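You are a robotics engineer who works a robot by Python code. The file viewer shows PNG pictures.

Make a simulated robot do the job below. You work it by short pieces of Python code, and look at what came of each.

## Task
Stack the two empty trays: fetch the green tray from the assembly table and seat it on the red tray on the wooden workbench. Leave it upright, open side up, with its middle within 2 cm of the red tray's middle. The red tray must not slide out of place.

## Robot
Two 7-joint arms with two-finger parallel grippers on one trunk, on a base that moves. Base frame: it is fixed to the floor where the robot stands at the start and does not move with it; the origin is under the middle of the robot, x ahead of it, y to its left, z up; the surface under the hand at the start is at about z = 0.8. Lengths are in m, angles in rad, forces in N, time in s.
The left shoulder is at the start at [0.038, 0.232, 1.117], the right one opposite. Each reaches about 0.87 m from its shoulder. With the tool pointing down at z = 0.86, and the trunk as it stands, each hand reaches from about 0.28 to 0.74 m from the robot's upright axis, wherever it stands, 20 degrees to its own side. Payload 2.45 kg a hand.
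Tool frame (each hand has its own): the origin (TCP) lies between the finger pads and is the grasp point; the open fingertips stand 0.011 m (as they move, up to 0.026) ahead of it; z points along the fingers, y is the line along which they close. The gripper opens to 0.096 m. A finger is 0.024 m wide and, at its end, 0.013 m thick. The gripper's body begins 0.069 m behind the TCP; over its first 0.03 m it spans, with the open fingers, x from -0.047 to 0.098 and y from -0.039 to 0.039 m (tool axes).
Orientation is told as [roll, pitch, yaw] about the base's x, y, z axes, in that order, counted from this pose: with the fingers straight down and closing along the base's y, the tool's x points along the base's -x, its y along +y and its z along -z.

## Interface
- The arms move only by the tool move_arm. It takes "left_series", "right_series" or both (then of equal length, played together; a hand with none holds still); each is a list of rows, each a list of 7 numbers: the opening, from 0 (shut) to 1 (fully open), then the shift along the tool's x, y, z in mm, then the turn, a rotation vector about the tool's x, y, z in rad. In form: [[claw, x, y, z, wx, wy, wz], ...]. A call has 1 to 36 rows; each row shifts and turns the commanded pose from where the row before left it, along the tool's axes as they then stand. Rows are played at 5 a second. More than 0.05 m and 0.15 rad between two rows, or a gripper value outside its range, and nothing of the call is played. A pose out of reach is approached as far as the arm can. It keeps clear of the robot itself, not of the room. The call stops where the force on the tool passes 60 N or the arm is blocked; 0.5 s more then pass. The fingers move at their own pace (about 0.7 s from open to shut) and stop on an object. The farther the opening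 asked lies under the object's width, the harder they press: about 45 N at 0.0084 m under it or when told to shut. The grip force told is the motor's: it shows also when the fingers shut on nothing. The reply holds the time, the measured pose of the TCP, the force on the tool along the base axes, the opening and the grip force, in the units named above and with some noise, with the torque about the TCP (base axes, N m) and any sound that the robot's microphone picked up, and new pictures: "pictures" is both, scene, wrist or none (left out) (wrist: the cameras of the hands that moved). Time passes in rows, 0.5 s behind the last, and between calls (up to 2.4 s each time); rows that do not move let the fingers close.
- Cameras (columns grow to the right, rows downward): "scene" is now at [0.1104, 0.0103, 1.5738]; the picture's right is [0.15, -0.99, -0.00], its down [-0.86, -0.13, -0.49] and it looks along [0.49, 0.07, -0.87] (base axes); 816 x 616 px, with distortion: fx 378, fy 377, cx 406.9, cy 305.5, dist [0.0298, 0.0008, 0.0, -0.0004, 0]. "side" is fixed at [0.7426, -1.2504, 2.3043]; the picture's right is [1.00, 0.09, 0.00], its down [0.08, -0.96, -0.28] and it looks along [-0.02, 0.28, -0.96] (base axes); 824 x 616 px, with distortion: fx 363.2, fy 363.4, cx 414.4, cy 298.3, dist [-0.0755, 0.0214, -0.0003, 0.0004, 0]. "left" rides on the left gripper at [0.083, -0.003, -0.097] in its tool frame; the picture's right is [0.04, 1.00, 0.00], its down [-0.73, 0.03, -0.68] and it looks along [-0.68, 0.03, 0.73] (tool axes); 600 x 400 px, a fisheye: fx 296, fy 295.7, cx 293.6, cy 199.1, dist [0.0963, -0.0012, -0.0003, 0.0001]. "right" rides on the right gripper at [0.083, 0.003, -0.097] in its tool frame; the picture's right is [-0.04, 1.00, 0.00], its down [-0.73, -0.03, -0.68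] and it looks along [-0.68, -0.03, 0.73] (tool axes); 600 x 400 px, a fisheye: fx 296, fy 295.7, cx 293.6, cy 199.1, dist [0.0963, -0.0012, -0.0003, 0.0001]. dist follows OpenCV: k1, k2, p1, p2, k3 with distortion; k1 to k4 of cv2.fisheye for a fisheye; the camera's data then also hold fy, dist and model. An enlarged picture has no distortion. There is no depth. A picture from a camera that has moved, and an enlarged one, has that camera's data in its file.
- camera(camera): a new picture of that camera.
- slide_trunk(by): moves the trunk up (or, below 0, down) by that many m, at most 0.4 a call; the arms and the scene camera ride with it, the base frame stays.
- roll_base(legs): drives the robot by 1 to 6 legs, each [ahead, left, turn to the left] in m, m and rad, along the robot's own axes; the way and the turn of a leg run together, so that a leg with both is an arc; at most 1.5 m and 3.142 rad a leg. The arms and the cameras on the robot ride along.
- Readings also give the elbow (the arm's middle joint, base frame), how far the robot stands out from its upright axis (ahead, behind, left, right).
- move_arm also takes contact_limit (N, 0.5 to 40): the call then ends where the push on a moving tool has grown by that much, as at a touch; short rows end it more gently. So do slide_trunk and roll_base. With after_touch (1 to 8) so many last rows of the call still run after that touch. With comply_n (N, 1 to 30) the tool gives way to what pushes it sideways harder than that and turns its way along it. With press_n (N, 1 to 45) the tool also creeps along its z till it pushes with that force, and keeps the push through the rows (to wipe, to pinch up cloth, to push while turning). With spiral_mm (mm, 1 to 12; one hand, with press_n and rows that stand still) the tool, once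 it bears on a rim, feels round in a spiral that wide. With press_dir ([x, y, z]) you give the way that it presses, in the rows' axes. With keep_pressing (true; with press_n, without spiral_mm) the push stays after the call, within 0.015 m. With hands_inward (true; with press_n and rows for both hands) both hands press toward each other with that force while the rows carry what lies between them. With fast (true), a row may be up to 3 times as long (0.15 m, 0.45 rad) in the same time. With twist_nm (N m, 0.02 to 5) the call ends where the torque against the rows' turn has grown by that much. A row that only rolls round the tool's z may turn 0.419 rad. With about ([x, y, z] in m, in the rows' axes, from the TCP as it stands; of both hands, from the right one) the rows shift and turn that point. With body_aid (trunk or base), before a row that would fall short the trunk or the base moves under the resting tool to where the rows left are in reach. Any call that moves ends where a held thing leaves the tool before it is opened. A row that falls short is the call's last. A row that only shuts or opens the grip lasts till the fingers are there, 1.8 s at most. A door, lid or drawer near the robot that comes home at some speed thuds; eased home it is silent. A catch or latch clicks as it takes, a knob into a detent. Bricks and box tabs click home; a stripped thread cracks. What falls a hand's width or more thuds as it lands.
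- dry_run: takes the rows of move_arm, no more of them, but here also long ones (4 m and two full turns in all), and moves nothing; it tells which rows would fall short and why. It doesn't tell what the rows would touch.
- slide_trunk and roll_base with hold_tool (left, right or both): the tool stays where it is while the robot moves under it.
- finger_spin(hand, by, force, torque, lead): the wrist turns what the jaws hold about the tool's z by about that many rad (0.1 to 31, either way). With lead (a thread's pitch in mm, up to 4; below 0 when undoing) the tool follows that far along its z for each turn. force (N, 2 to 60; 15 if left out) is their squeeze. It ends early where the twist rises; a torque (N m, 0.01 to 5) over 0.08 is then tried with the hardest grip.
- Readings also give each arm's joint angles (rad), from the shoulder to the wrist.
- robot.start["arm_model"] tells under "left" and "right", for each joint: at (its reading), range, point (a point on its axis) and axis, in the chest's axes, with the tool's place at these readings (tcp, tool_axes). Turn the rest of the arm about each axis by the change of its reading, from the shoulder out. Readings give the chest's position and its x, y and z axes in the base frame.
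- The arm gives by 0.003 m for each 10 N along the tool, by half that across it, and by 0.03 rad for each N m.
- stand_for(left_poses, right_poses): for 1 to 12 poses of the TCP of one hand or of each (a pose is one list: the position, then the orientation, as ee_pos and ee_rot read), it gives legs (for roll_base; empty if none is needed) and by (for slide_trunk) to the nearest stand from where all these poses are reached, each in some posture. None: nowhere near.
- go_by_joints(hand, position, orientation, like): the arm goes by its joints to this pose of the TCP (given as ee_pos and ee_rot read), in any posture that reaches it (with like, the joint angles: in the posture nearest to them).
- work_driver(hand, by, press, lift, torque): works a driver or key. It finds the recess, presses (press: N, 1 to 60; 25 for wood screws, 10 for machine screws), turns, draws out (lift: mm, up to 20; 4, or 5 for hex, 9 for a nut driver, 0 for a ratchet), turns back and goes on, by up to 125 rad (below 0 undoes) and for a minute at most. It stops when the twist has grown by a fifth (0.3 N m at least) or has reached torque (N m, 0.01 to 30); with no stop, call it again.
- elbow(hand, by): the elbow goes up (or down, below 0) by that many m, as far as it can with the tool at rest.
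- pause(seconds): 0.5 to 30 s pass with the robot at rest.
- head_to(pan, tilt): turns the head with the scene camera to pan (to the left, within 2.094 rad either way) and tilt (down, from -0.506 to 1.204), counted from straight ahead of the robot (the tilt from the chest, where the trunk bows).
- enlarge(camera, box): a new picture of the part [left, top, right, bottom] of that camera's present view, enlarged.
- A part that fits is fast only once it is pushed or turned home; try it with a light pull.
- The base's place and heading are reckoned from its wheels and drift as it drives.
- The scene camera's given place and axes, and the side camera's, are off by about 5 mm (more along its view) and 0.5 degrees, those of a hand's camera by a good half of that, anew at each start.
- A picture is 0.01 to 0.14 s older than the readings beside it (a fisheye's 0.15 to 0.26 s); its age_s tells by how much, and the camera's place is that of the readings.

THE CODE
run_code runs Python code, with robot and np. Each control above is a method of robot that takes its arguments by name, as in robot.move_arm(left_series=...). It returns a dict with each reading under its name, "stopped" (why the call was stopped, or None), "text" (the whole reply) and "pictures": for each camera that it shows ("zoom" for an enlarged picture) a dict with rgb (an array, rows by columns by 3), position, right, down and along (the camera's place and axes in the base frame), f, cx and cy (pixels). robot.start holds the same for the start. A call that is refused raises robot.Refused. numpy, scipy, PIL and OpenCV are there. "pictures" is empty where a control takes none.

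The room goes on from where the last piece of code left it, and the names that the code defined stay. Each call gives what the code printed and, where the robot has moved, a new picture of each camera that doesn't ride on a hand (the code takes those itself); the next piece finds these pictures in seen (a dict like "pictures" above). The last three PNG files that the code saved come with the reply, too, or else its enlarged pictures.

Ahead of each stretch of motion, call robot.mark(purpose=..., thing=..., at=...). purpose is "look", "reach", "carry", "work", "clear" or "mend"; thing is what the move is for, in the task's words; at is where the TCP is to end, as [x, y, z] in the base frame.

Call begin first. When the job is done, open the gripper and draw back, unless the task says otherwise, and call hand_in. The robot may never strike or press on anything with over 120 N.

Request:
begin()

```text
The code runs in /workdir/runs/start0.
clock: 0.0
left_ee_pos: [0.4555, 0.2075, 1.0837]
left_ee_rot: [0.0, 0.002, -0.001]
left_wrist_force: [-0.6, 1.4, 0.0]
left_ft_torque: [0.02, 0.02, 0.03]
left_grip_width: 0.0964
left_finger_force: 0.0
left_joint angles: [1.747, 0.77, -1.154, 1.838, 1.772, -2.011, 1.126]
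left_elbow: [0.3005, 0.4498, 1.1495]
right_ee_pos: [0.4153, -0.1788, 1.0815]
right_ee_rot: [0.0, 0.0, 0.001]
right_wrist_force: [-0.9, 0.7, 0.2]
right_ft_torque: [0.0, 0.0, -0.01]
right_grip_width: 0.0961
right_finger_force: 0.0
right_joint angles: [1.721, 0.742, -1.105, 1.981, -1.312, 2.011, -1.836]
right_elbow: [0.3085, -0.4434, 1.1471]
trunk travel left (down, up): [-0.286, 0.281]
robot x, y, heading: [0.0001, -0.0001, -0.008]
stands out: [0.506, 0.276, 0.529, 0.52]
chest position: [0.0241, 0.0006, 1.1176]
chest axes: [[0.9957, 0.0, -0.0925], [0.0, 1.0, -0.0001], [0.0925, 0.0001, 0.9957]]
head pan, tilt: [0.148, 1.051]
at 0 s; pictures: scene, side
```

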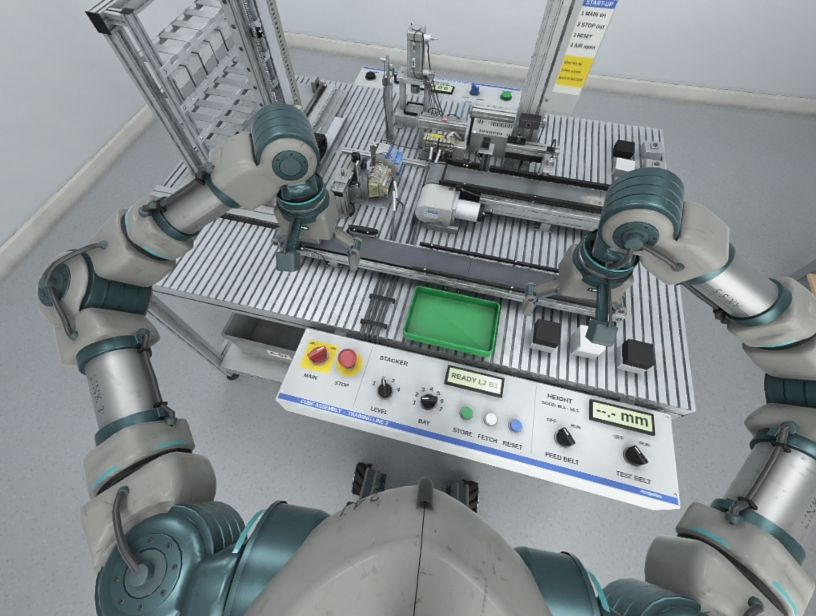

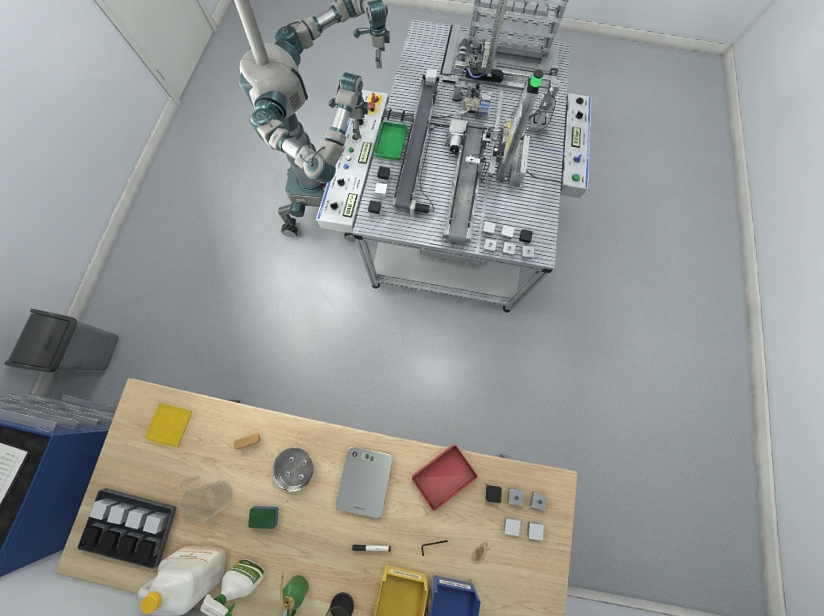

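```python
from PIL import Image
print(robot.start.keys())
for k,v in robot.start['pictures'].items():
    print(k,{a:b for a,b in v.items() if a!='rgb'})
print(robot.start['arm_model'])
z1=robot.enlarge(camera='scene',box=[385,260,521,375])
z2=robot.enlarge(camera='side',box=[395,430,505,520])
z3=robot.enlarge(camera='side',box=[345,100,450,190])
for z in (z1,z2,z3):
    print({a:(b if a!='rgb' else b.shape) for a,b in z['pictures']['zoom'].items()})
```

```text
dict_keys(['stopped', 'text', 'clock', 'left_ee_pos', 'left_ee_rot', 'left_wrist_force', 'left_ft_torque', 'left_grip_width', 'left_finger_force', 'left_joint angles', 'left_elbow', 'right_ee_pos', 'right_ee_rot', 'right_wrist_force', 'right_ft_torque', 'right_grip_width', 'right_finger_force', 'right_joint angles', 'right_elbow', 'trunk travel left (down, up)', 'robot x, y, heading', 'stands out', 'chest position', 'chest axes', 'head pan, tilt', 'pictures', 'arm_model'])
scene {'position': array([0.1104, 0.0103, 1.5738]), 'right': array([ 1.476e-01, -9.891e-01, -5.000e-04]), 'down': array([-0.8607, -0.1282, -0.4927]), 'along': array([ 0.4872,  0.0731, -0.8702]), 'f': 378.0, 'cx': 406.9, 'cy': 305.5, 'fy': 377.0, 'dist': array([ 0.0298,  0.0008,  0.    , -0.0004,  0.    ]), 'model': 'radial', 'age_s': 0.11}
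right {'position': array([ 0.3327, -0.1759,  1.1784]), 'right': array([ 4.020e-02,  9.992e-01, -1.000e-04]), 'down': array([ 0.7344, -0.0295,  0.678 ]), 'along': array([ 0.6774, -0.0274, -0.735 ]), 'f': 296.0, 'cx': 293.6, 'cy': 199.1, 'fy': 295.7, 'dist': array([ 0.0963, -0.0012, -0.0003,  0.0001]), 'model': 'fisheye', 'age_s': 0.258}
left {'position': array([0.3737, 0.2053, 1.1823]), 'right': array([-4.000e-02,  9.992e-01, -1.000e-04]), 'down': array([0.7331, 0.0294, 0.6795]), 'along': array([ 0.6789,  0.027 , -0.7337]), 'f': 296.0, 'cx': 293.6, 'cy': 199.1, 'fy': 295.7, 'dist': array([ 0.0963, -0.0012, -0.0003,  0.0001]), 'model': 'fisheye', 'age_s': 0.205}
side {'position': array([ 0.7426, -1.2504,  2.3043]), 'right': array([0.9962, 0.0874, 0.    ]), 'down': array([ 0.0838, -0.9558, -0.2818]), 'along': array([-0.0246,  0.2807, -0.9595]), 'f': 363.2, 'cx': 414.4, 'cy': 298.3, 'fy': 363.4, 'dist': array([-0.0755,  0.0214, -0.0003,  0.0004,  0.    ]), 'model': 'radial', 'age_s': 0.106}
{'left': {'at': [1.7476, 0.76986, -1.15296, 1.83783, 1.77099, -2.01132, 1.12591], 'range': [[-1.15192, 2.96706], [-0.40143, 2.56563], [-2.56563, 2.56563], [0.03491, 2.51327], [-2.86234, 2.86234], [-2.00713, 2.00713], [-3.00197, 3.00197]], 'point': [[0.015, 0.1612, 0.001], [0.015, 0.2322, 0.001], [0.0877, 0.3039, 0.0143], [0.2742, 0.4512, 0.061], [0.3345, 0.3835, 0.1157], [0.4092, 0.2076, 0.2151], [0.4145, 0.2076, 0.1604]], 'axis': [[0.0, -1.0, -0.0001], [-0.1802, -0.0001, 0.9836], [-0.7062, -0.6961, -0.1295], [0.4426, -0.2912, -0.8481], [-0.3467, 0.8166, -0.4614], [-0.8985, -0.4304, -0.0866], [-0.0958, -0.0004, 0.9954]], 'slides': [False, False, False, False, False, False, False], 'tcp': [0.429, 0.2077, 0.0095], 'tool_axes': [[-0.9954, 0.0, -0.0958], [0.0, 1.0, 0.0003], [0.0958, 0.0004, -0.9954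]]}, 'right': {'at': [1.72089, 0.74264, -1.10514, 1.98008, -1.31196, 2.01044, -1.83556], 'range': [[-1.15192, 2.96706], [-0.40143, 2.56563], [-2.56563, 2.56563], [0.03491, 2.51327], [-2.86234, 2.86234], [-2.00713, 2.00713], [-3.00197, 3.00197]], 'point': [[0.015, -0.1616, 0.0009], [0.015, -0.2326, 0.0009], [0.09, -0.3022, 0.0126], [0.2809, -0.4446, 0.0561], [0.3273, -0.367, 0.1111], [0.3692, -0.1789, 0.2075], [0.3746, -0.1789, 0.1527]], 'axis': [[0.0, -1.0, -0.0001], [0.1538, 0.0001, -0.9881], [0.728, -0.6762, 0.1132], [-0.4375, -0.331, 0.8361], [0.1945, 0.873, 0.4473], [-0.9607, 0.2617, -0.0929], [0.0965, 0.001, -0.9953]], 'slides': [False, False, False, False, False, False, False], 'tcp': [0.3892, -0.1787, 0.0018], 'tool_axes': [[-0.9953, 0.0, -0.0965], [-0.0001, 1.0, 0.001], [0.0965, 0.001, -0.9953]]}}
{'position': array([0.1104, 0.0103, 1.5738]), 'right': array([ 1.476e-01, -9.891e-01, -5.000e-04]), 'down': array([-0.8607, -0.1282, -0.4927]), 'along': array([ 0.4872,  0.0731, -0.8702]), 'f': 2008.5, 'cx': 163.6, 'cy': 242.1, 'age_s': 0.11, 'rgb': (612, 816, 3)}
{'position': array([ 0.7426, -1.2504,  2.3043]), 'right': array([0.9962, 0.0874, 0.    ]), 'down': array([ 0.0838, -0.9558, -0.2818]), 'along': array([-0.0246,  0.2807, -0.9595]), 'f': 2330.9, 'cx': 176.3, 'cy': -853.8, 'age_s': 0.106, 'rgb': (613, 824, 3)}
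{'position': array([ 0.7426, -1.2504,  2.3043]), 'right': array([0.9962, 0.0874, 0.    ]), 'down': array([ 0.0838, -0.9558, -0.2818]), 'along': array([-0.0246,  0.2807, -0.9595]), 'f': 2368.5, 'cx': 525.4, 'cy': 1323.5, 'age_s': 0.106, 'rgb': (613, 824, 3)}
at 0 s; pictures: 002_zoom.png, 003_zoom.png, 004_zoom.png
```

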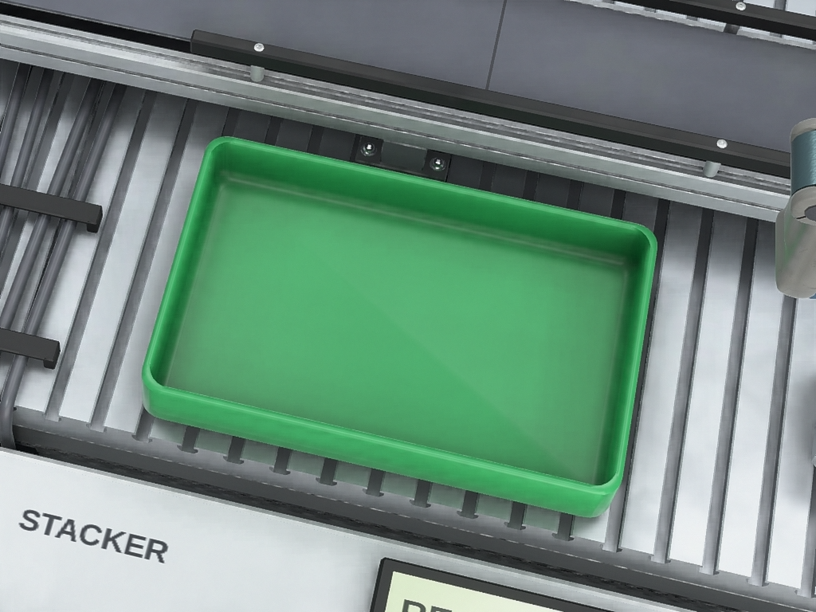

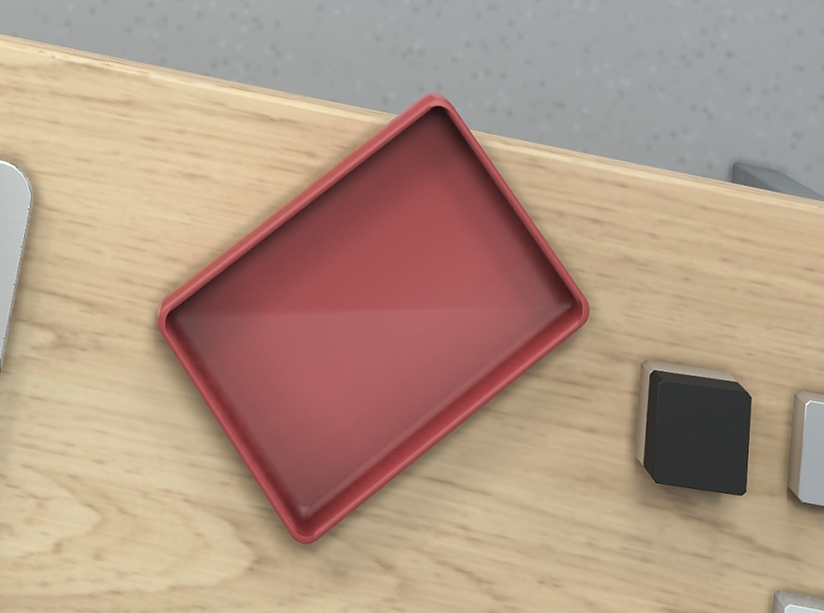

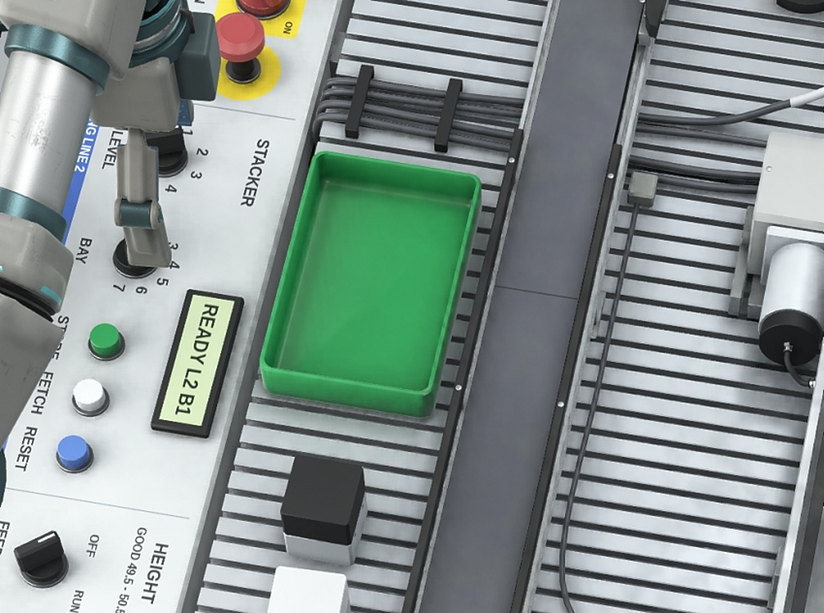

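```python
import cv2
from scipy.spatial.transform import Rotation as Rot
np.set_printoptions(precision=4,suppress=True,linewidth=150)
def ray(p,u,v):
    f=p['f'];fy=p.get('fy',f)
    K=np.array([[f,0,p['cx']],[0,fy,p['cy']],[0,0,1.]])
    pt=np.array([[[u,v]]],float)
    if 'dist' in p and p.get('model')=='fisheye':
        x,y=cv2.fisheye.undistortPoints(pt,K,np.array(p['dist'],float)).ravel()
    elif 'dist' in p:
        x,y=cv2.undistortPoints(pt,K,np.array(p['dist'],float)).ravel()
    else: x,y=(u-p['cx'])/f,(v-p['cy'])/fy
    d=np.array(p['along'])+x*np.array(p['right'])+y*np.array(p['down'])
    return np.array(p['position']),d/np.linalg.norm(d)
def onz(p,u,v,z):
    o,d=ray(p,u,v);return o+d*(z-o[2])/d[2]
def tri(*rs):
    A=np.zeros((3,3));b=np.zeros(3)
    for o,d in rs:
        M=np.eye(3)-np.outer(d,d);A+=M;b+=M@o
    X=np.linalg.solve(A,b)
    return X,[round(float(np.linalg.norm(np.cross(X-o,d))),4) for o,d in rs]
def proj(p,X):
    X=np.atleast_2d(np.array(X,float))-p['position']
    c=np.stack([X@p['right'],X@p['down'],X@p['along']],1)
    f=p['f'];fy=p.get('fy',f)
    K=np.array([[f,0,p['cx']],[0,fy,p['cy']],[0,0,1.]])
    if p.get('model')=='fisheye':
        return cv2.fisheye.projectPoints(c[None],np.zeros(3),np.zeros(3),K,np.array(p['dist'],float))[0].reshape(-1,2)
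    return cv2.projectPoints(c,np.zeros(3),np.zeros(3),K,np.array(p.get('dist',np.zeros(5)),float))[0].reshape(-1,2)
Z1,Z2,Z3=[z['pictures']['zoom'] for z in (z1,z2,z3)]
cs={'farleft':((211,133),(484,174)),'farright':((661,229),(435,398)),'nearright':((617,496),(258,366)),'nearleft':((138,385),(314,149))}
for k,(a,b) in cs.items():
    print(k,tri(ray(Z1,*a),ray(Z3,*b)), onz(Z1,*a,0.83),onz(Z3,*b,0.83))
print('rail screws',tri(ray(Z1,259,47),ray(Z3,511,160)),tri(ray(Z1,722,144),ray(Z3,458,387)))
for z in (0.75,0.8,0.85,0.9,0.95):
    P=np.array([onz(Z2,*a,z) for a in [(437,87),(594,313),(304,549),(154,314)]])
    print(z,P.mean(0),[round(np.linalg.norm(P[i]-P[(i+1)%4]),4) for i in range(4)])
print(P)
for h in ('left','right'):
    Image.fromarray(robot.start['pictures'][h]['rgb']).resize((1200,800)).save(h+'0.png')
```

```text
farleft (array([0.5892, 0.0657, 0.8365]), [0.0095, 0.0095]) [0.5843 0.0603 0.83  ] [0.5944 0.0811 0.83  ]
farright (array([ 0.571 , -0.1311,  0.8337]), [0.0091, 0.0091]) [ 0.5645 -0.1364  0.83  ] [ 0.5771 -0.1207  0.83  ]
nearright (array([ 0.4411, -0.1172,  0.8395]), [0.0071, 0.0071]) [ 0.4388 -0.1224  0.83  ] [ 0.4445 -0.1045  0.83  ]
nearleft (array([0.4608, 0.0769, 0.84  ]), [0.0074, 0.0074]) [0.4588 0.0732 0.83  ] [0.4637 0.0928 0.83  ]
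rail screws (array([0.6121, 0.0485, 0.8719]), [0.0087, 0.0087]) (array([ 0.5916, -0.1483,  0.8712]), [0.0079, 0.0079])
0.75 [ 0.8859 -1.5192  0.75  ] [np.float64(0.1568), np.float64(0.2182), np.float64(0.1543), np.float64(0.2173)]
0.8 [ 0.8813 -1.5105  0.8   ] [np.float64(0.1517), np.float64(0.2112), np.float64(0.1493), np.float64(0.2103)]
0.85 [ 0.8767 -1.5019  0.85  ] [np.float64(0.1467), np.float64(0.2042), np.float64(0.1444), np.float64(0.2033)]
0.9 [ 0.8721 -1.4932  0.9   ] [np.float64(0.1416), np.float64(0.1971), np.float64(0.1394), np.float64(0.1963)]
0.95 [ 0.8674 -1.4846  0.95  ] [np.float64(0.1366), np.float64(0.1901), np.float64(0.1344), np.float64(0.1893)]
[[ 0.8948 -1.3707  0.95  ]
 [ 0.9836 -1.4745  0.95  ]
 [ 0.839  -1.5979  0.95  ]
 [ 0.7523 -1.4953  0.95  ]]
at 0 s; pictures: left0.png, right0.png
```

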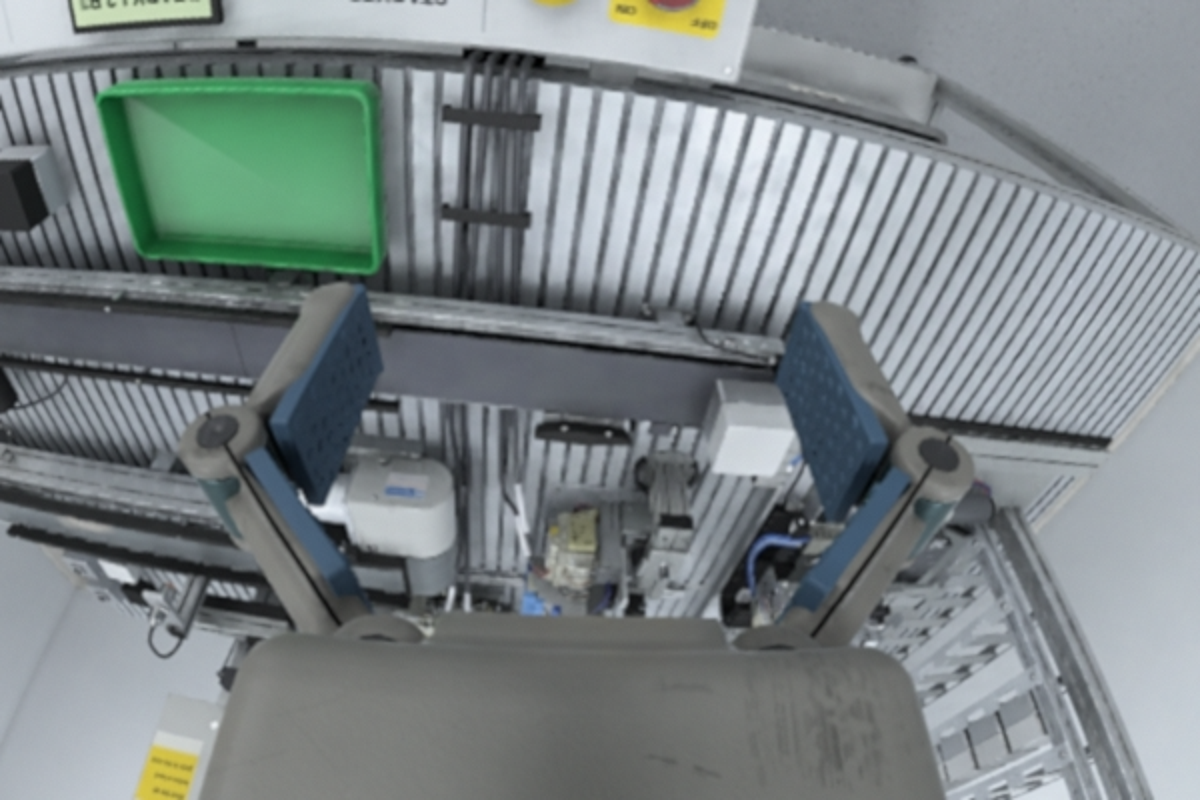

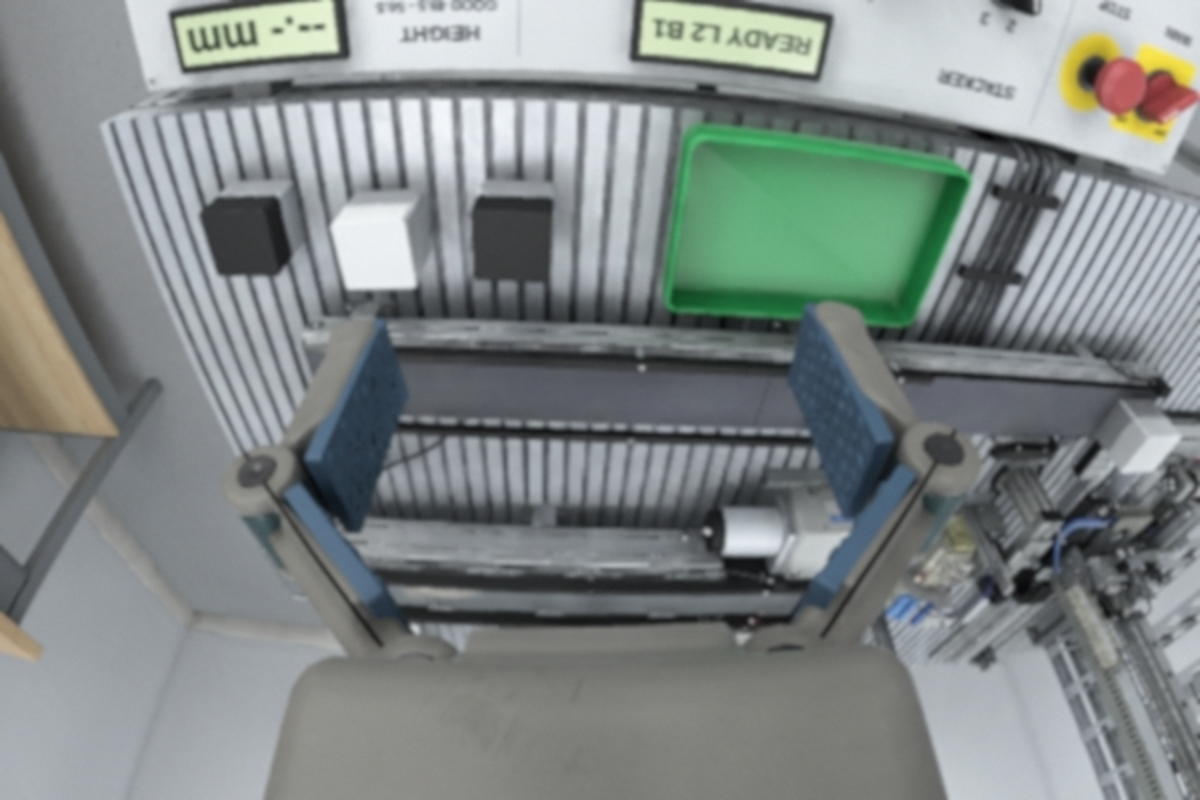

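```python
ZL=robot.enlarge(camera='left',box=[35,25,215,150])['pictures']['zoom']
ZR=robot.enlarge(camera='right',box=[315,50,500,175])['pictures']['zoom']
for Z in (ZL,ZR): print({a:(b if a!='rgb' else b.shape) for a,b in Z.items()})
```

```text
{'position': array([0.3737, 0.2053, 1.1823]), 'right': array([-0.04  ,  0.9992, -0.0001]), 'down': array([0.7331, 0.0294, 0.6795]), 'along': array([ 0.6789,  0.027 , -0.7337]), 'f': 643.8, 'cx': 774.7, 'cy': 615.5, 'age_s': 0.205, 'rgb': (600, 600, 3)}
{'position': array([ 0.3327, -0.1759,  1.1784]), 'right': array([ 0.0402,  0.9992, -0.0001]), 'down': array([ 0.7344, -0.0295,  0.678 ]), 'along': array([ 0.6774, -0.0274, -0.735 ]), 'f': 770.9, 'cx': -56.0, 'cy': 568.5, 'age_s': 0.258, 'rgb': (600, 600, 3)}
at 0 s; pictures: 005_zoom.png, 006_zoom.png
```

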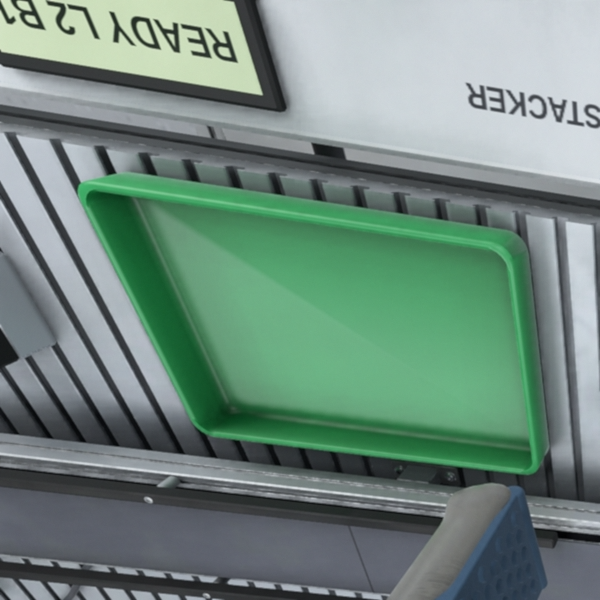

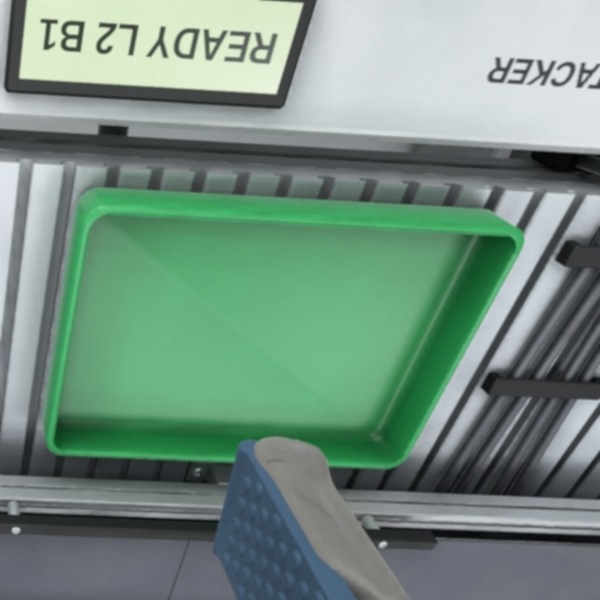

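```python
cs={'farleft':((211,133),(541,477),(400,470)),'farright':((661,229),(203,436),(44,455)),'nearright':((617,496),(75,183),(82,205)),'nearleft':((138,385),(520,247),(528,229))}
G={}
for k,(a,b,c) in cs.items():
    G[k]=tri(ray(Z1,*a),ray(ZL,*b),ray(ZR,*c))[0]
    print(k,tri(ray(Z1,*a),ray(ZL,*b),ray(ZR,*c)),tri(ray(ZL,*b),ray(ZR,*c)))
P=np.array(list(G.values()));print(P.mean(0),[round(np.linalg.norm(P[i]-P[(i+1)%4]),4) for i in range(4)])
print('screw',tri(ray(Z1,722,144),ray(ZL,148,499),ray(ZR,16,530)))
print('foot screw',tri(ray(Z1,437,163),ray(ZL,401,470),ray(ZR,199,472)))
print('display corner',tri(ray(ZL,284,110),ray(ZR,283,107)))
print('inner floor corner farleft',tri(ray(Z1,224,177),ray(ZR,376,437)))
print('inner floor corner farright',tri(ray(Z1,633,265),ray(ZL,232,409)))
print('slot ends',onz(Z1,283,474,0.8),onz(ZR,283,194,0.8))
print('base near edge', onz(Z1,160,419,0.8),onz(Z1,590,517,0.8),onz(ZR,105,187,0.8),onz(ZR,485,209,0.8),onz(ZL,125,173,0.8),onz(ZL,505,229,0.8))
a=robot.enlarge(camera='scene',box=[470,325,510,365])['pictures']['zoom']
b=robot.enlarge(camera='side',box=[425,435,485,480])['pictures']['zoom']
```

```text
farleft (array([0.59  , 0.0644, 0.8262]), [0.0046, 0.0024, 0.0029]) (array([0.5914, 0.0667, 0.8266]), [0.001, 0.001])
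farright (array([ 0.5716, -0.1337,  0.8247]), [0.0053, 0.0019, 0.0045]) (array([ 0.5726, -0.1309,  0.8263]), [0.002, 0.002])
nearright (array([ 0.444 , -0.1218,  0.8226]), [0.0027, 0.0011, 0.0031]) (array([ 0.4446, -0.1202,  0.8239]), [0.0017, 0.0017])
nearleft (array([0.4637, 0.0782, 0.8207]), [0.0042, 0.0031, 0.0027]) (array([0.464 , 0.0809, 0.8207]), [0.0016, 0.0016])
[ 0.5173 -0.0282  0.8236] [np.float64(0.1989), np.float64(0.1282), np.float64(0.201), np.float64(0.1272)]
screw (array([ 0.5919, -0.1507,  0.8641]), [0.0043, 0.0018, 0.0039])
foot screw (array([ 0.6045, -0.0374,  0.8013]), [0.0043, 0.0021, 0.0034])
display corner (array([ 0.4173, -0.0296,  0.7903]), [0.0022, 0.0022])
inner floor corner farleft (array([0.5741, 0.0522, 0.8164]), [0.0026, 0.0026])
inner floor corner farright (array([ 0.5683, -0.1322,  0.7922]), [0.001, 0.001])
slot ends [0.4414 0.0099 0.8   ] [ 0.453  -0.0243  0.8   ]
base near edge [0.4586 0.0642 0.8   ] [ 0.4411 -0.1171  0.8   ] [ 0.4466 -0.1067  0.8   ] [0.4634 0.0716 0.8   ] [ 0.4423 -0.1136  0.8   ] [0.4593 0.0683 0.8   ]
at 0 s; pictures: 007_zoom.png, 008_zoom.png
```

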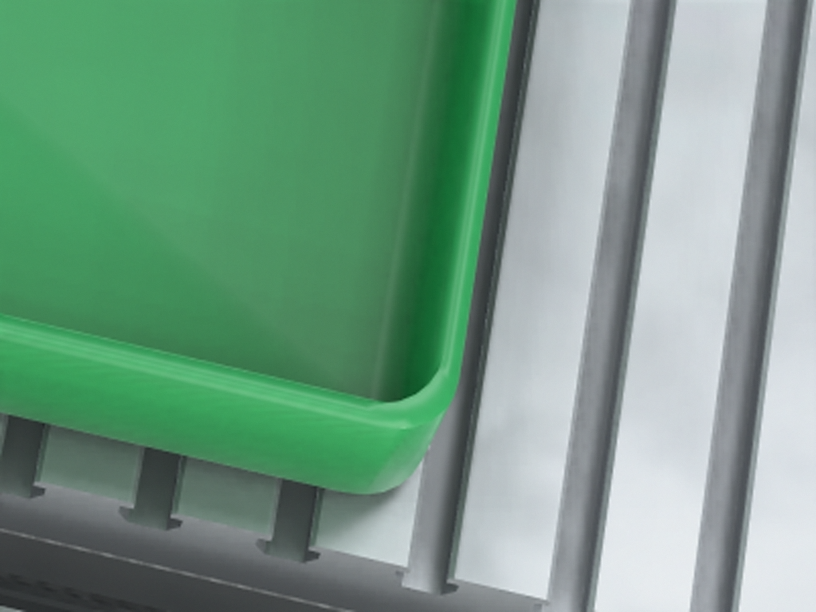

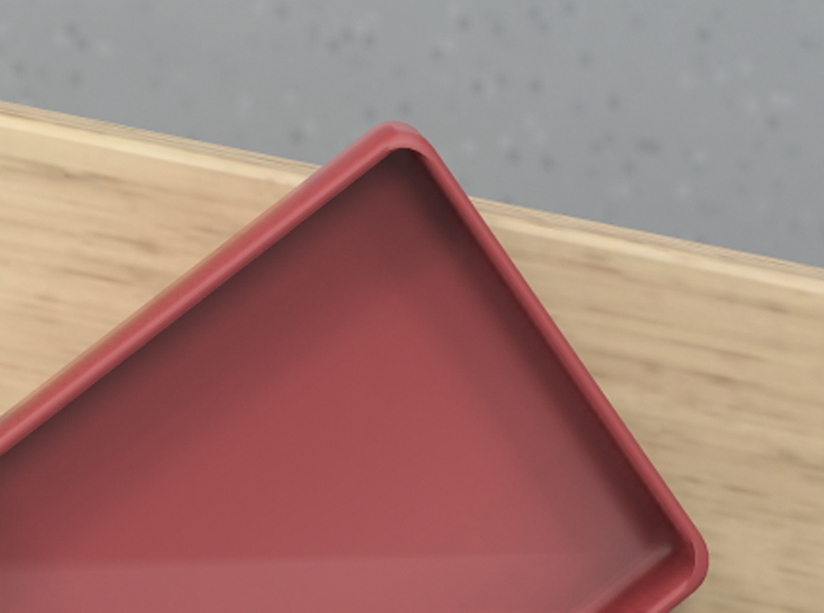

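```python
B1=robot.enlarge(camera='right',box=[0,150,100,250])['pictures']['zoom']
B2=robot.enlarge(camera='side',box=[480,430,600,520])['pictures']['zoom']
B3=robot.enlarge(camera='scene',box=[736,240,816,320])['pictures']['zoom']
```

```text
at 0 s; pictures: 009_zoom.png, 010_zoom.png, 011_zoom.png
```

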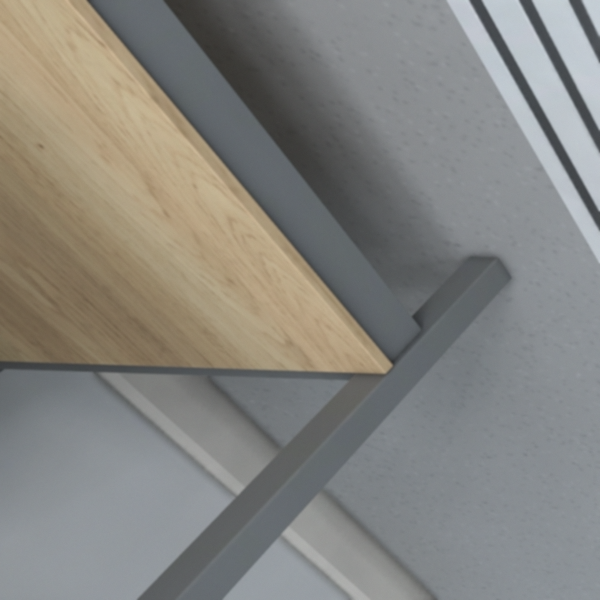

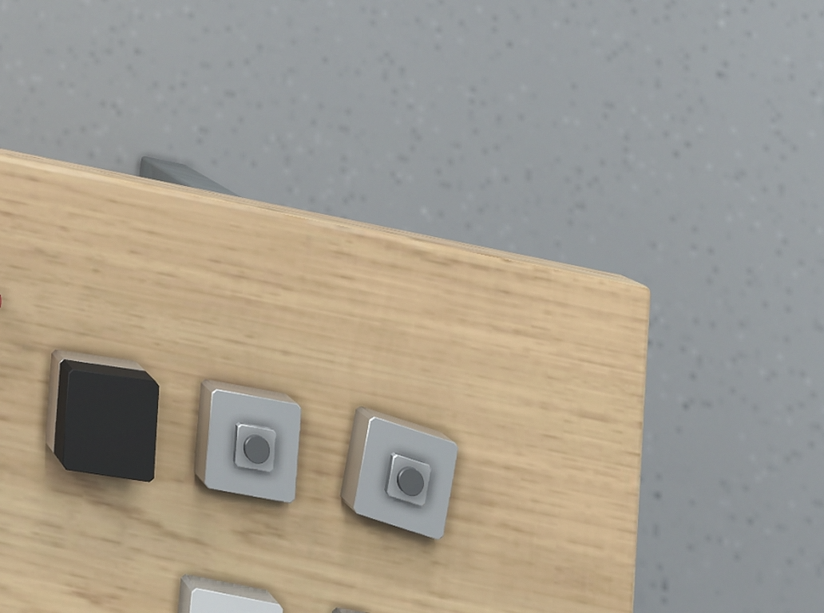

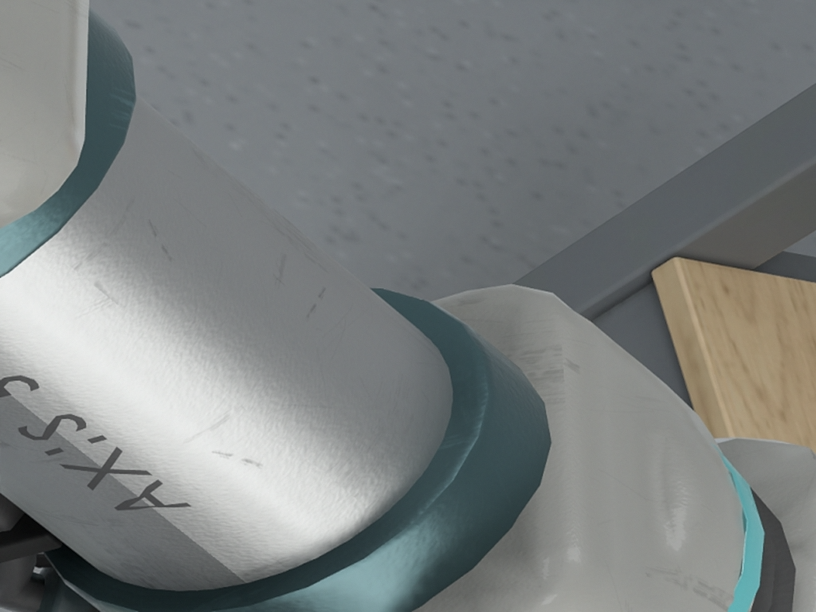

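```python
B4=robot.enlarge(camera='right',box=[0,290,60,350])['pictures']['zoom']
print(tri(ray(robot.start['pictures']['right'],18,330),ray(B2,650,289)))
print('leg foot',onz(B2,143,157,0),onz(B1,497,257,0))
```

```text
(array([ 1.3721, -1.449 ,  0.8584]), [0.0009, 0.0009])
leg foot [ 1.276  -1.4957  0.    ] [ 1.2865 -1.5019  0.    ]
at 0 s; pictures: 012_zoom.png
```

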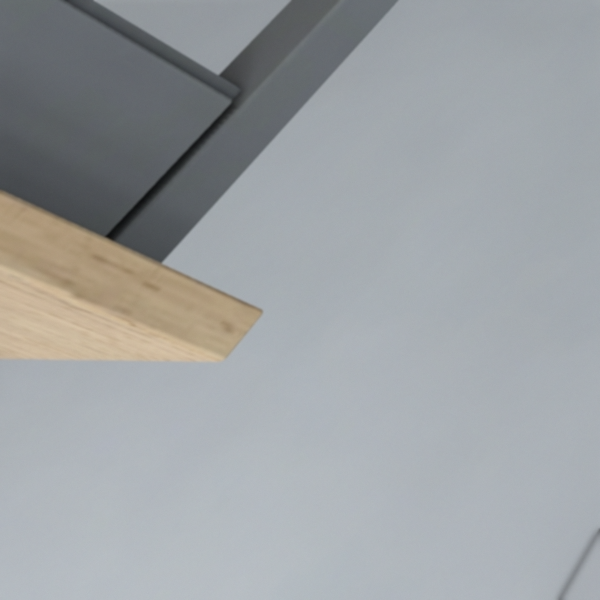

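```python
print(tri(ray(B4,224,361),ray(B2,650,289)))
S=robot.start['pictures']['side']
zb=0.855
print('bench corners',onz(S,128,379,zb),onz(S,577,471,zb),onz(S,57,572,zb))
print('table corners',onz(S,353,233,0.8),onz(S,555,267,0.8),onz(S,411,21,0.8))
print('panel',onz(S,317,221,0.76),onz(S,351,231,0.79))
print('table feet',onz(S,376,286,0),onz(S,506,309,0))
print('bin',onz(S,118,337,0),onz(S,76,317,0.5),onz(S,55,372,0.5))
print('wheel',onz(S,290,232,0.03))
for z in (0.88,0.89):
    P=np.array([onz(Z2,*a,z) for a in [(438,90),(594,313),(304,549),(154,318)]])
    print(z,P.mean(0),[round(np.linalg.norm(P[i]-P[(i+1)%4]),4) for i in range(4)],[np.degrees(np.arctan2(*(P[(i+1)%4]-P[i])[1::-1])) for i in range(4)])
print(P)
a=robot.enlarge(camera='side',box=[200,0,420,260])
```

```text
(array([ 1.3743, -1.447 ,  0.8599]), [0.0041, 0.0041])
bench corners [-0.4278 -1.2701  0.855 ] [ 1.371  -1.4449  0.855 ] [-0.4894 -1.9639  0.855 ]
table corners [ 0.3967 -0.5246  0.8   ] [ 1.3187 -0.6098  0.8   ] [0.536 0.872 0.8  ]
panel [ 0.2064 -0.4566  0.76  ] [ 0.3837 -0.5105  0.79  ]
table feet [ 0.4203 -0.5134  0.    ] [ 1.2908 -0.5967  0.    ]
bin [-1.2731 -1.0198  0.    ] [-1.1112 -0.9871  0.5   ] [-1.1234 -1.2819  0.5   ]
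wheel [-0.2228 -0.1809  0.03  ]
0.88 [ 0.8741 -1.4976  0.88  ] [np.float64(0.1421), np.float64(0.1999), np.float64(0.1397), np.float64(0.1998)] [np.float64(-49.25668481450722), np.float64(-139.50574165216395), np.float64(130.6805171935014), np.float64(41.16028258241671)]
0.89 [ 0.8732 -1.4958  0.89  ] [np.float64(0.1411), np.float64(0.1985), np.float64(0.1388), np.float64(0.1984)] [np.float64(-49.25668481450725), np.float64(-139.50574165216395), np.float64(130.68051719350137), np.float64(41.16028258241673)]
[[ 0.9022 -1.3775  0.89  ]
 [ 0.9943 -1.4844  0.89  ]
 [ 0.8433 -1.6133  0.89  ]
 [ 0.7529 -1.5081  0.89  ]]
at 0 s; pictures: 013_zoom.png
```

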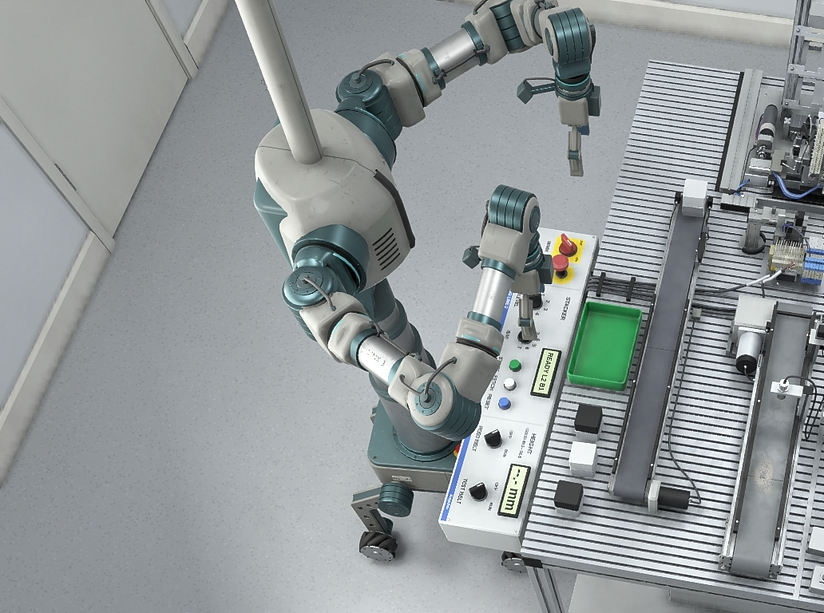

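```python
from scipy.optimize import least_squares
from scipy.spatial import ConvexHull
def mask(p,col):
    h=cv2.cvtColor(np.ascontiguousarray(p['rgb']).astype(np.uint8),cv2.COLOR_RGB2HSV).astype(int)
    if col=='g': m=(h[...,0]>55)&(h[...,0]<85)&(h[...,1]>75)&(h[...,2]>45)
    else: m=((h[...,0]<7)|(h[...,0]>168))&(h[...,1]>60)&(h[...,2]>30)
    m=cv2.morphologyEx(m.astype(np.uint8),cv2.MORPH_OPEN,np.ones((3,3)))
    return m
def contour(p,col,step=3):
    m=mask(p,col)
    c=max(cv2.findContours(m,cv2.RETR_EXTERNAL,cv2.CHAIN_APPROX_NONE)[0],key=cv2.contourArea)
    hull=cv2.convexHull(c);H,W=m.shape
    pts=[q for q in c[::step,0] if cv2.pointPolygonTest(hull,(float(q[0]),float(q[1])),True)<3 and 1<q[0]<W-2 and 1<q[1]<H-2]
    return np.array(pts,float)
def rrect(L,W,r,z,n=6):
    o=[]
    for i,(sx,sy) in enumerate([(1,1),(-1,1),(-1,-1),(1,-1)]):
        for a in np.linspace(i*np.pi/2,(i+1)*np.pi/2,n):
            o.append([sx*(W/2-r)+r*np.cos(a),sy*(L/2-r)+r*np.sin(a),z])
    return np.array(o)
def adj(p,e):
    R=Rot.from_rotvec(e[3:]).as_matrix();q=dict(p)
    q['position']=p['position']+e[:3]
    for k in('right','down','along'):q[k]=R@p[k]
    return q
def sd(uv,pts):
    E=ConvexHull(uv).equations
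    return (pts@E[:,:2].T+E[:,2]).max(1)
views=[Z1,ZL,ZR,Z3];C=[contour(v,'g') for v in views]
sig=[(0.005,0.009),(0.003,0.005),(0.003,0.005),(0.005,0.009)]
def model(x):
    cx,cy,zt,yaw,L,W,r,h,t=x[:9]
    M=np.vstack([rrect(L,W,r,-0.001),rrect(L-2*t,W-2*t,max(r-t,0.002),-h)])
    return M@Rot.from_euler('z',yaw).as_matrix().T+[cx,cy,zt]
def res(x):
    M=model(x);o=[]
    for i,(v,c) in enumerate(zip(views,C)):
        e=x[9+6*i:15+6*i]
        o+= [(sd(proj(adj(v,e),M),c)+0.5)/4,e[:3]/sig[i][0],e[3:]/sig[i][1]]
    return np.concatenate(o)
x0=np.r_[0.517,-0.028,0.826,-0.096,0.2,0.127,0.01,0.03,0.003,np.zeros(24)]
s=least_squares(res,x0,loss='soft_l1',x_scale=0.01,diff_step=None)
print(s.x[:9],s.x[9:].reshape(4,6),np.std(s.fun)*4)
print(np.sqrt(np.diag(np.linalg.inv(s.jac.T@s.jac)))[:9])
ims=[]
for i,v in enumerate(views):
    im=np.ascontiguousarray(v['rgb']).copy();uv=proj(adj(v,s.x[9+6*i:15+6*i]),model(s.x))
    for k in (0,24): cv2.polylines(im,[np.int32(uv[k:k+24]*16)],True,(255,0,255),1,cv2.LINE_AA,4)
    for q in C[i]: im[int(q[1]),int(q[0])]=(255,255,0)
    ims.append(cv2.copyMakeBorder(im,0,616-im.shape[0],0,824-im.shape[1],0))
Image.fromarray(np.vstack([np.hstack(ims[:2]),np.hstack(ims[2:])])).save('fit.png')
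Sc=robot.start['pictures']['scene']
print('panel corner',tri(ray(Sc,679,505),ray(S,317,219)))
print('wheels',onz(Sc,360,463,0.07),onz(Sc,474,481,0.07),onz(S,283,232,0.05))
print('cube',onz(Sc,536,320,0.845),onz(Sc,533,343,0.845))
```

```text
[ 0.515  -0.028   0.83   -0.0965  0.1993  0.1312  0.0109  0.0278  0.0022] [[-0.0027  0.0025  0.0002 -0.0012 -0.0062  0.0047]
 [ 0.0024 -0.0003 -0.0014 -0.0078  0.003   0.0007]
 [-0.0015 -0.0013  0.0009  0.0034  0.0038 -0.0028]
 [ 0.0007  0.0022  0.0009 -0.0069  0.0004  0.0033]] 0.6902939939218792
[0.003  0.0024 0.0034 0.0036 0.0009 0.0008 0.0006 0.0011 0.0004]
panel corner (array([ 0.214 , -0.4654,  0.7953]), [0.0031, 0.0031])
wheels [0.2664 0.2087 0.07  ] [ 0.2685 -0.2096  0.07  ] [-0.2636 -0.1942  0.05  ]
cube [ 0.5238 -0.2098  0.845 ] [ 0.4679 -0.2026  0.845 ]
at 0 s; pictures: fit.png
```

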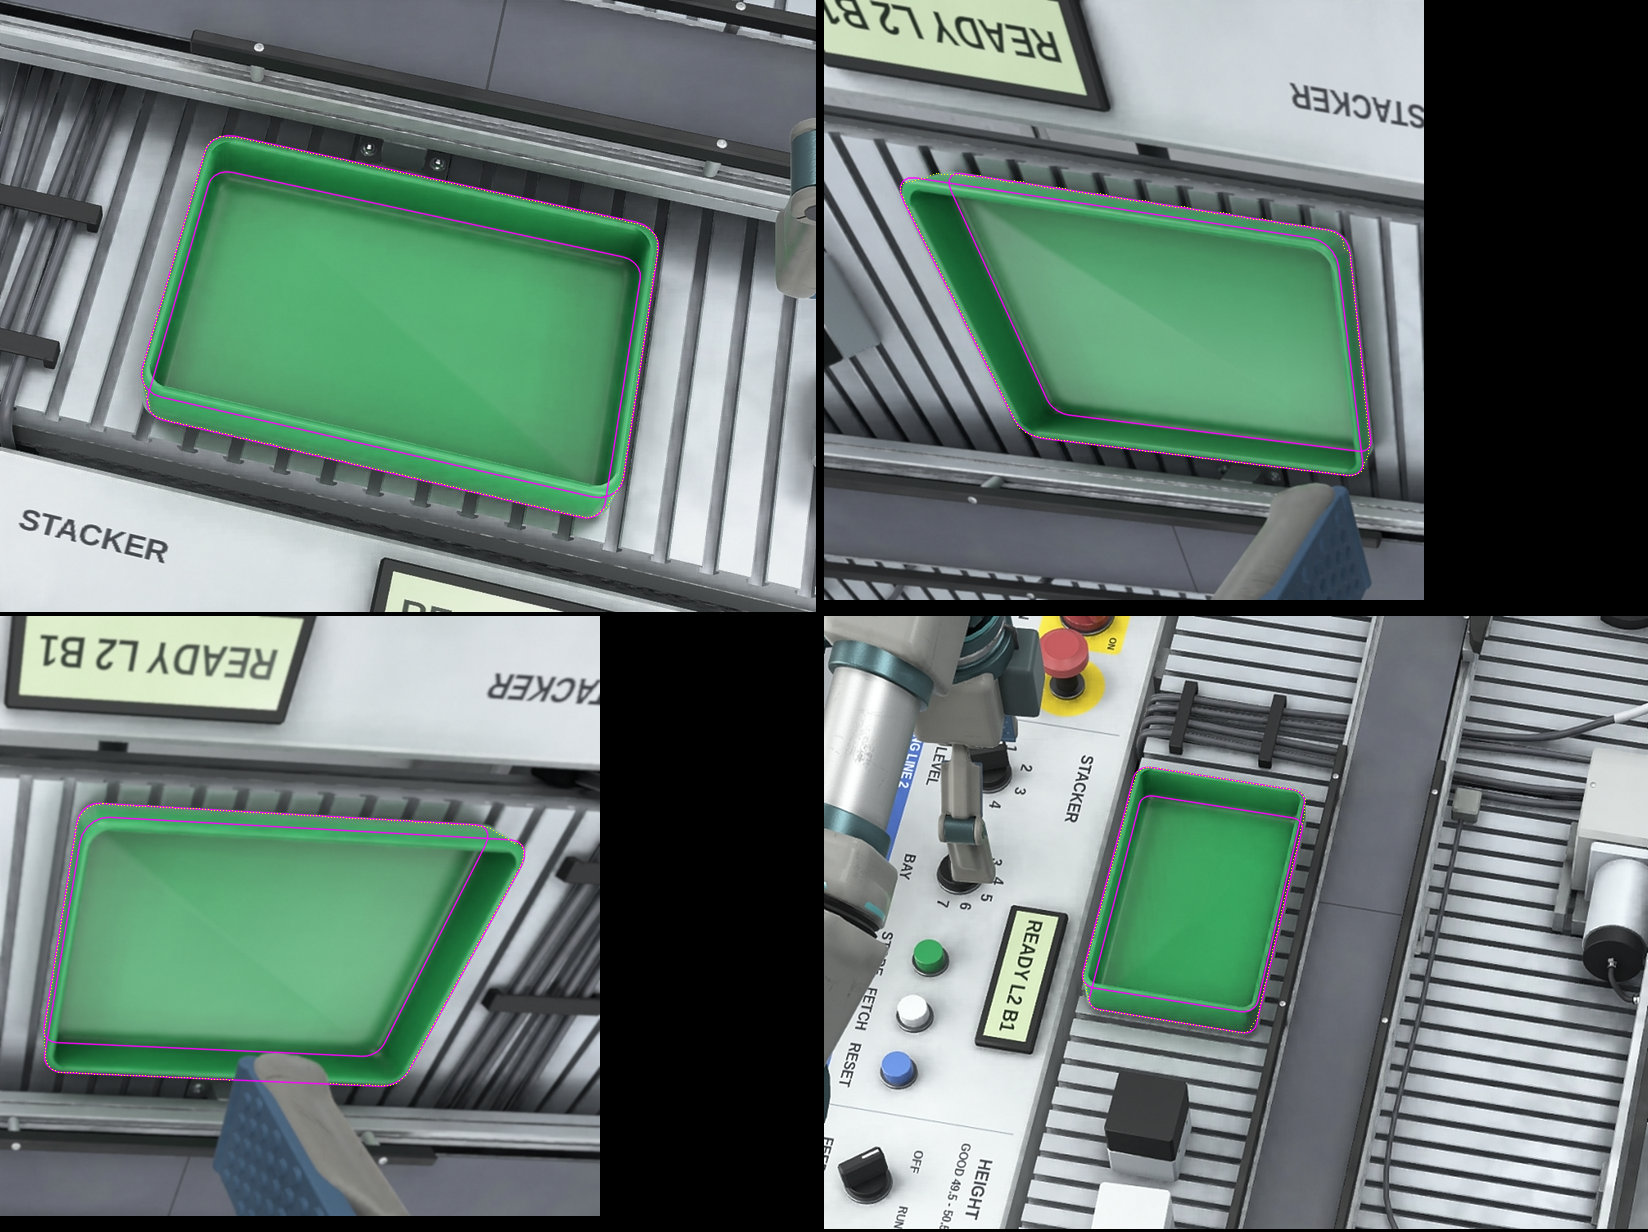

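```python
R0=np.diag([-1.,1,-1])
def RR(rpy): return Rot.from_euler('xyz',rpy).as_matrix()@R0
def pose(r,h='right'): return np.array(r[h+'_ee_pos'],float),RR(r[h+'_ee_rot'])
def rows_from(p,R,poses):
    rows=[]
    for g,q,Q in poses:
        rows.append([float(g),*map(float,R.T@(q-p)*1000),*map(float,Rot.from_matrix(R.T@Q).as_rotvec())]);p,R=q,Q
    return rows
def bez(ctrl,Ra,Rb,ga,gb,n,rot_end=1.0):
    out=[];rv=Rot.from_matrix(Ra.T@Rb).as_rotvec()
    for i in range(1,n+1):
        t=i/n;t=t*t*(3-2*t);P=[np.array(c,float) for c in ctrl]
        while len(P)>1:P=[a+(b-a)*t for a,b in zip(P,P[1:])]
        tr=min(1,t/rot_end)
        out.append((ga+(gb-ga)*tr,P[0],Ra@Rot.from_rotvec(rv*tr).as_matrix()))
    return out
def show(r,keys=('stopped','clock','right_ee_pos','right_ee_rot','right_wrist_force','right_ft_torque','right_grip_width','right_finger_force','right_joint angles','right_elbow','robot x, y, heading','chest position')):
    for k in keys: print(k,r.get(k))
gfit=s.x.copy()
yaw=gfit[3];gy=np.array([-np.sin(yaw),np.cos(yaw),0])
grasp=np.array([gfit[0],gfit[1],0.835])-0.0975*gy
p,R=pose(robot.start);Rg=RR([0,0,yaw]);pre=grasp+[0,0,0.045]
rows=rows_from(p,R,bez([p,pre+[0,0,0.10],pre],R,Rg,1,0.4,11,0.9))
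print(robot.dry_run(right_series=rows+[[0.4,0,0,45,0,0,0]])['text'])
robot.mark(purpose='reach',thing='green tray',at=list(map(float,grasp)))
r=robot.move_arm(right_series=rows,pictures='wrist');show(r)
cp,cR=pre,Rg
W1=r['pictures']['right']
Image.fromarray(W1['rgb']).resize((1200,800)).save('w.png')
A1=robot.enlarge(camera='left',box=[20,25,215,165])['pictures']['zoom'];Image.fromarray(A1['rgb']).save('l.png')
A2=robot.enlarge(camera='scene',box=[395,260,560,385])['pictures']['zoom'];Image.fromarray(A2['rgb']).save('s.png')
```

```text
every row is in reach
stopped None
clock 3.2
right_ee_pos [0.5074, -0.1255, 0.8805]
right_ee_rot [-0.001, 0.002, -0.094]
right_wrist_force [0.4, -0.5, 0.3]
right_ft_torque [-0.01, -0.03, 0.01]
right_grip_width 0.0379
right_finger_force 0.0
right_joint angles [1.607, 0.597, -1.58, 1.724, -1.621, 1.538, -1.918]
right_elbow [0.3374, -0.3978, 1.0989]
robot x, y, heading [0.0001, -0.0001, -0.008]
chest position [0.0242, 0.0018, 1.1175]
at 3 s; pictures: scene, side, w.png, l.png, s.png
```

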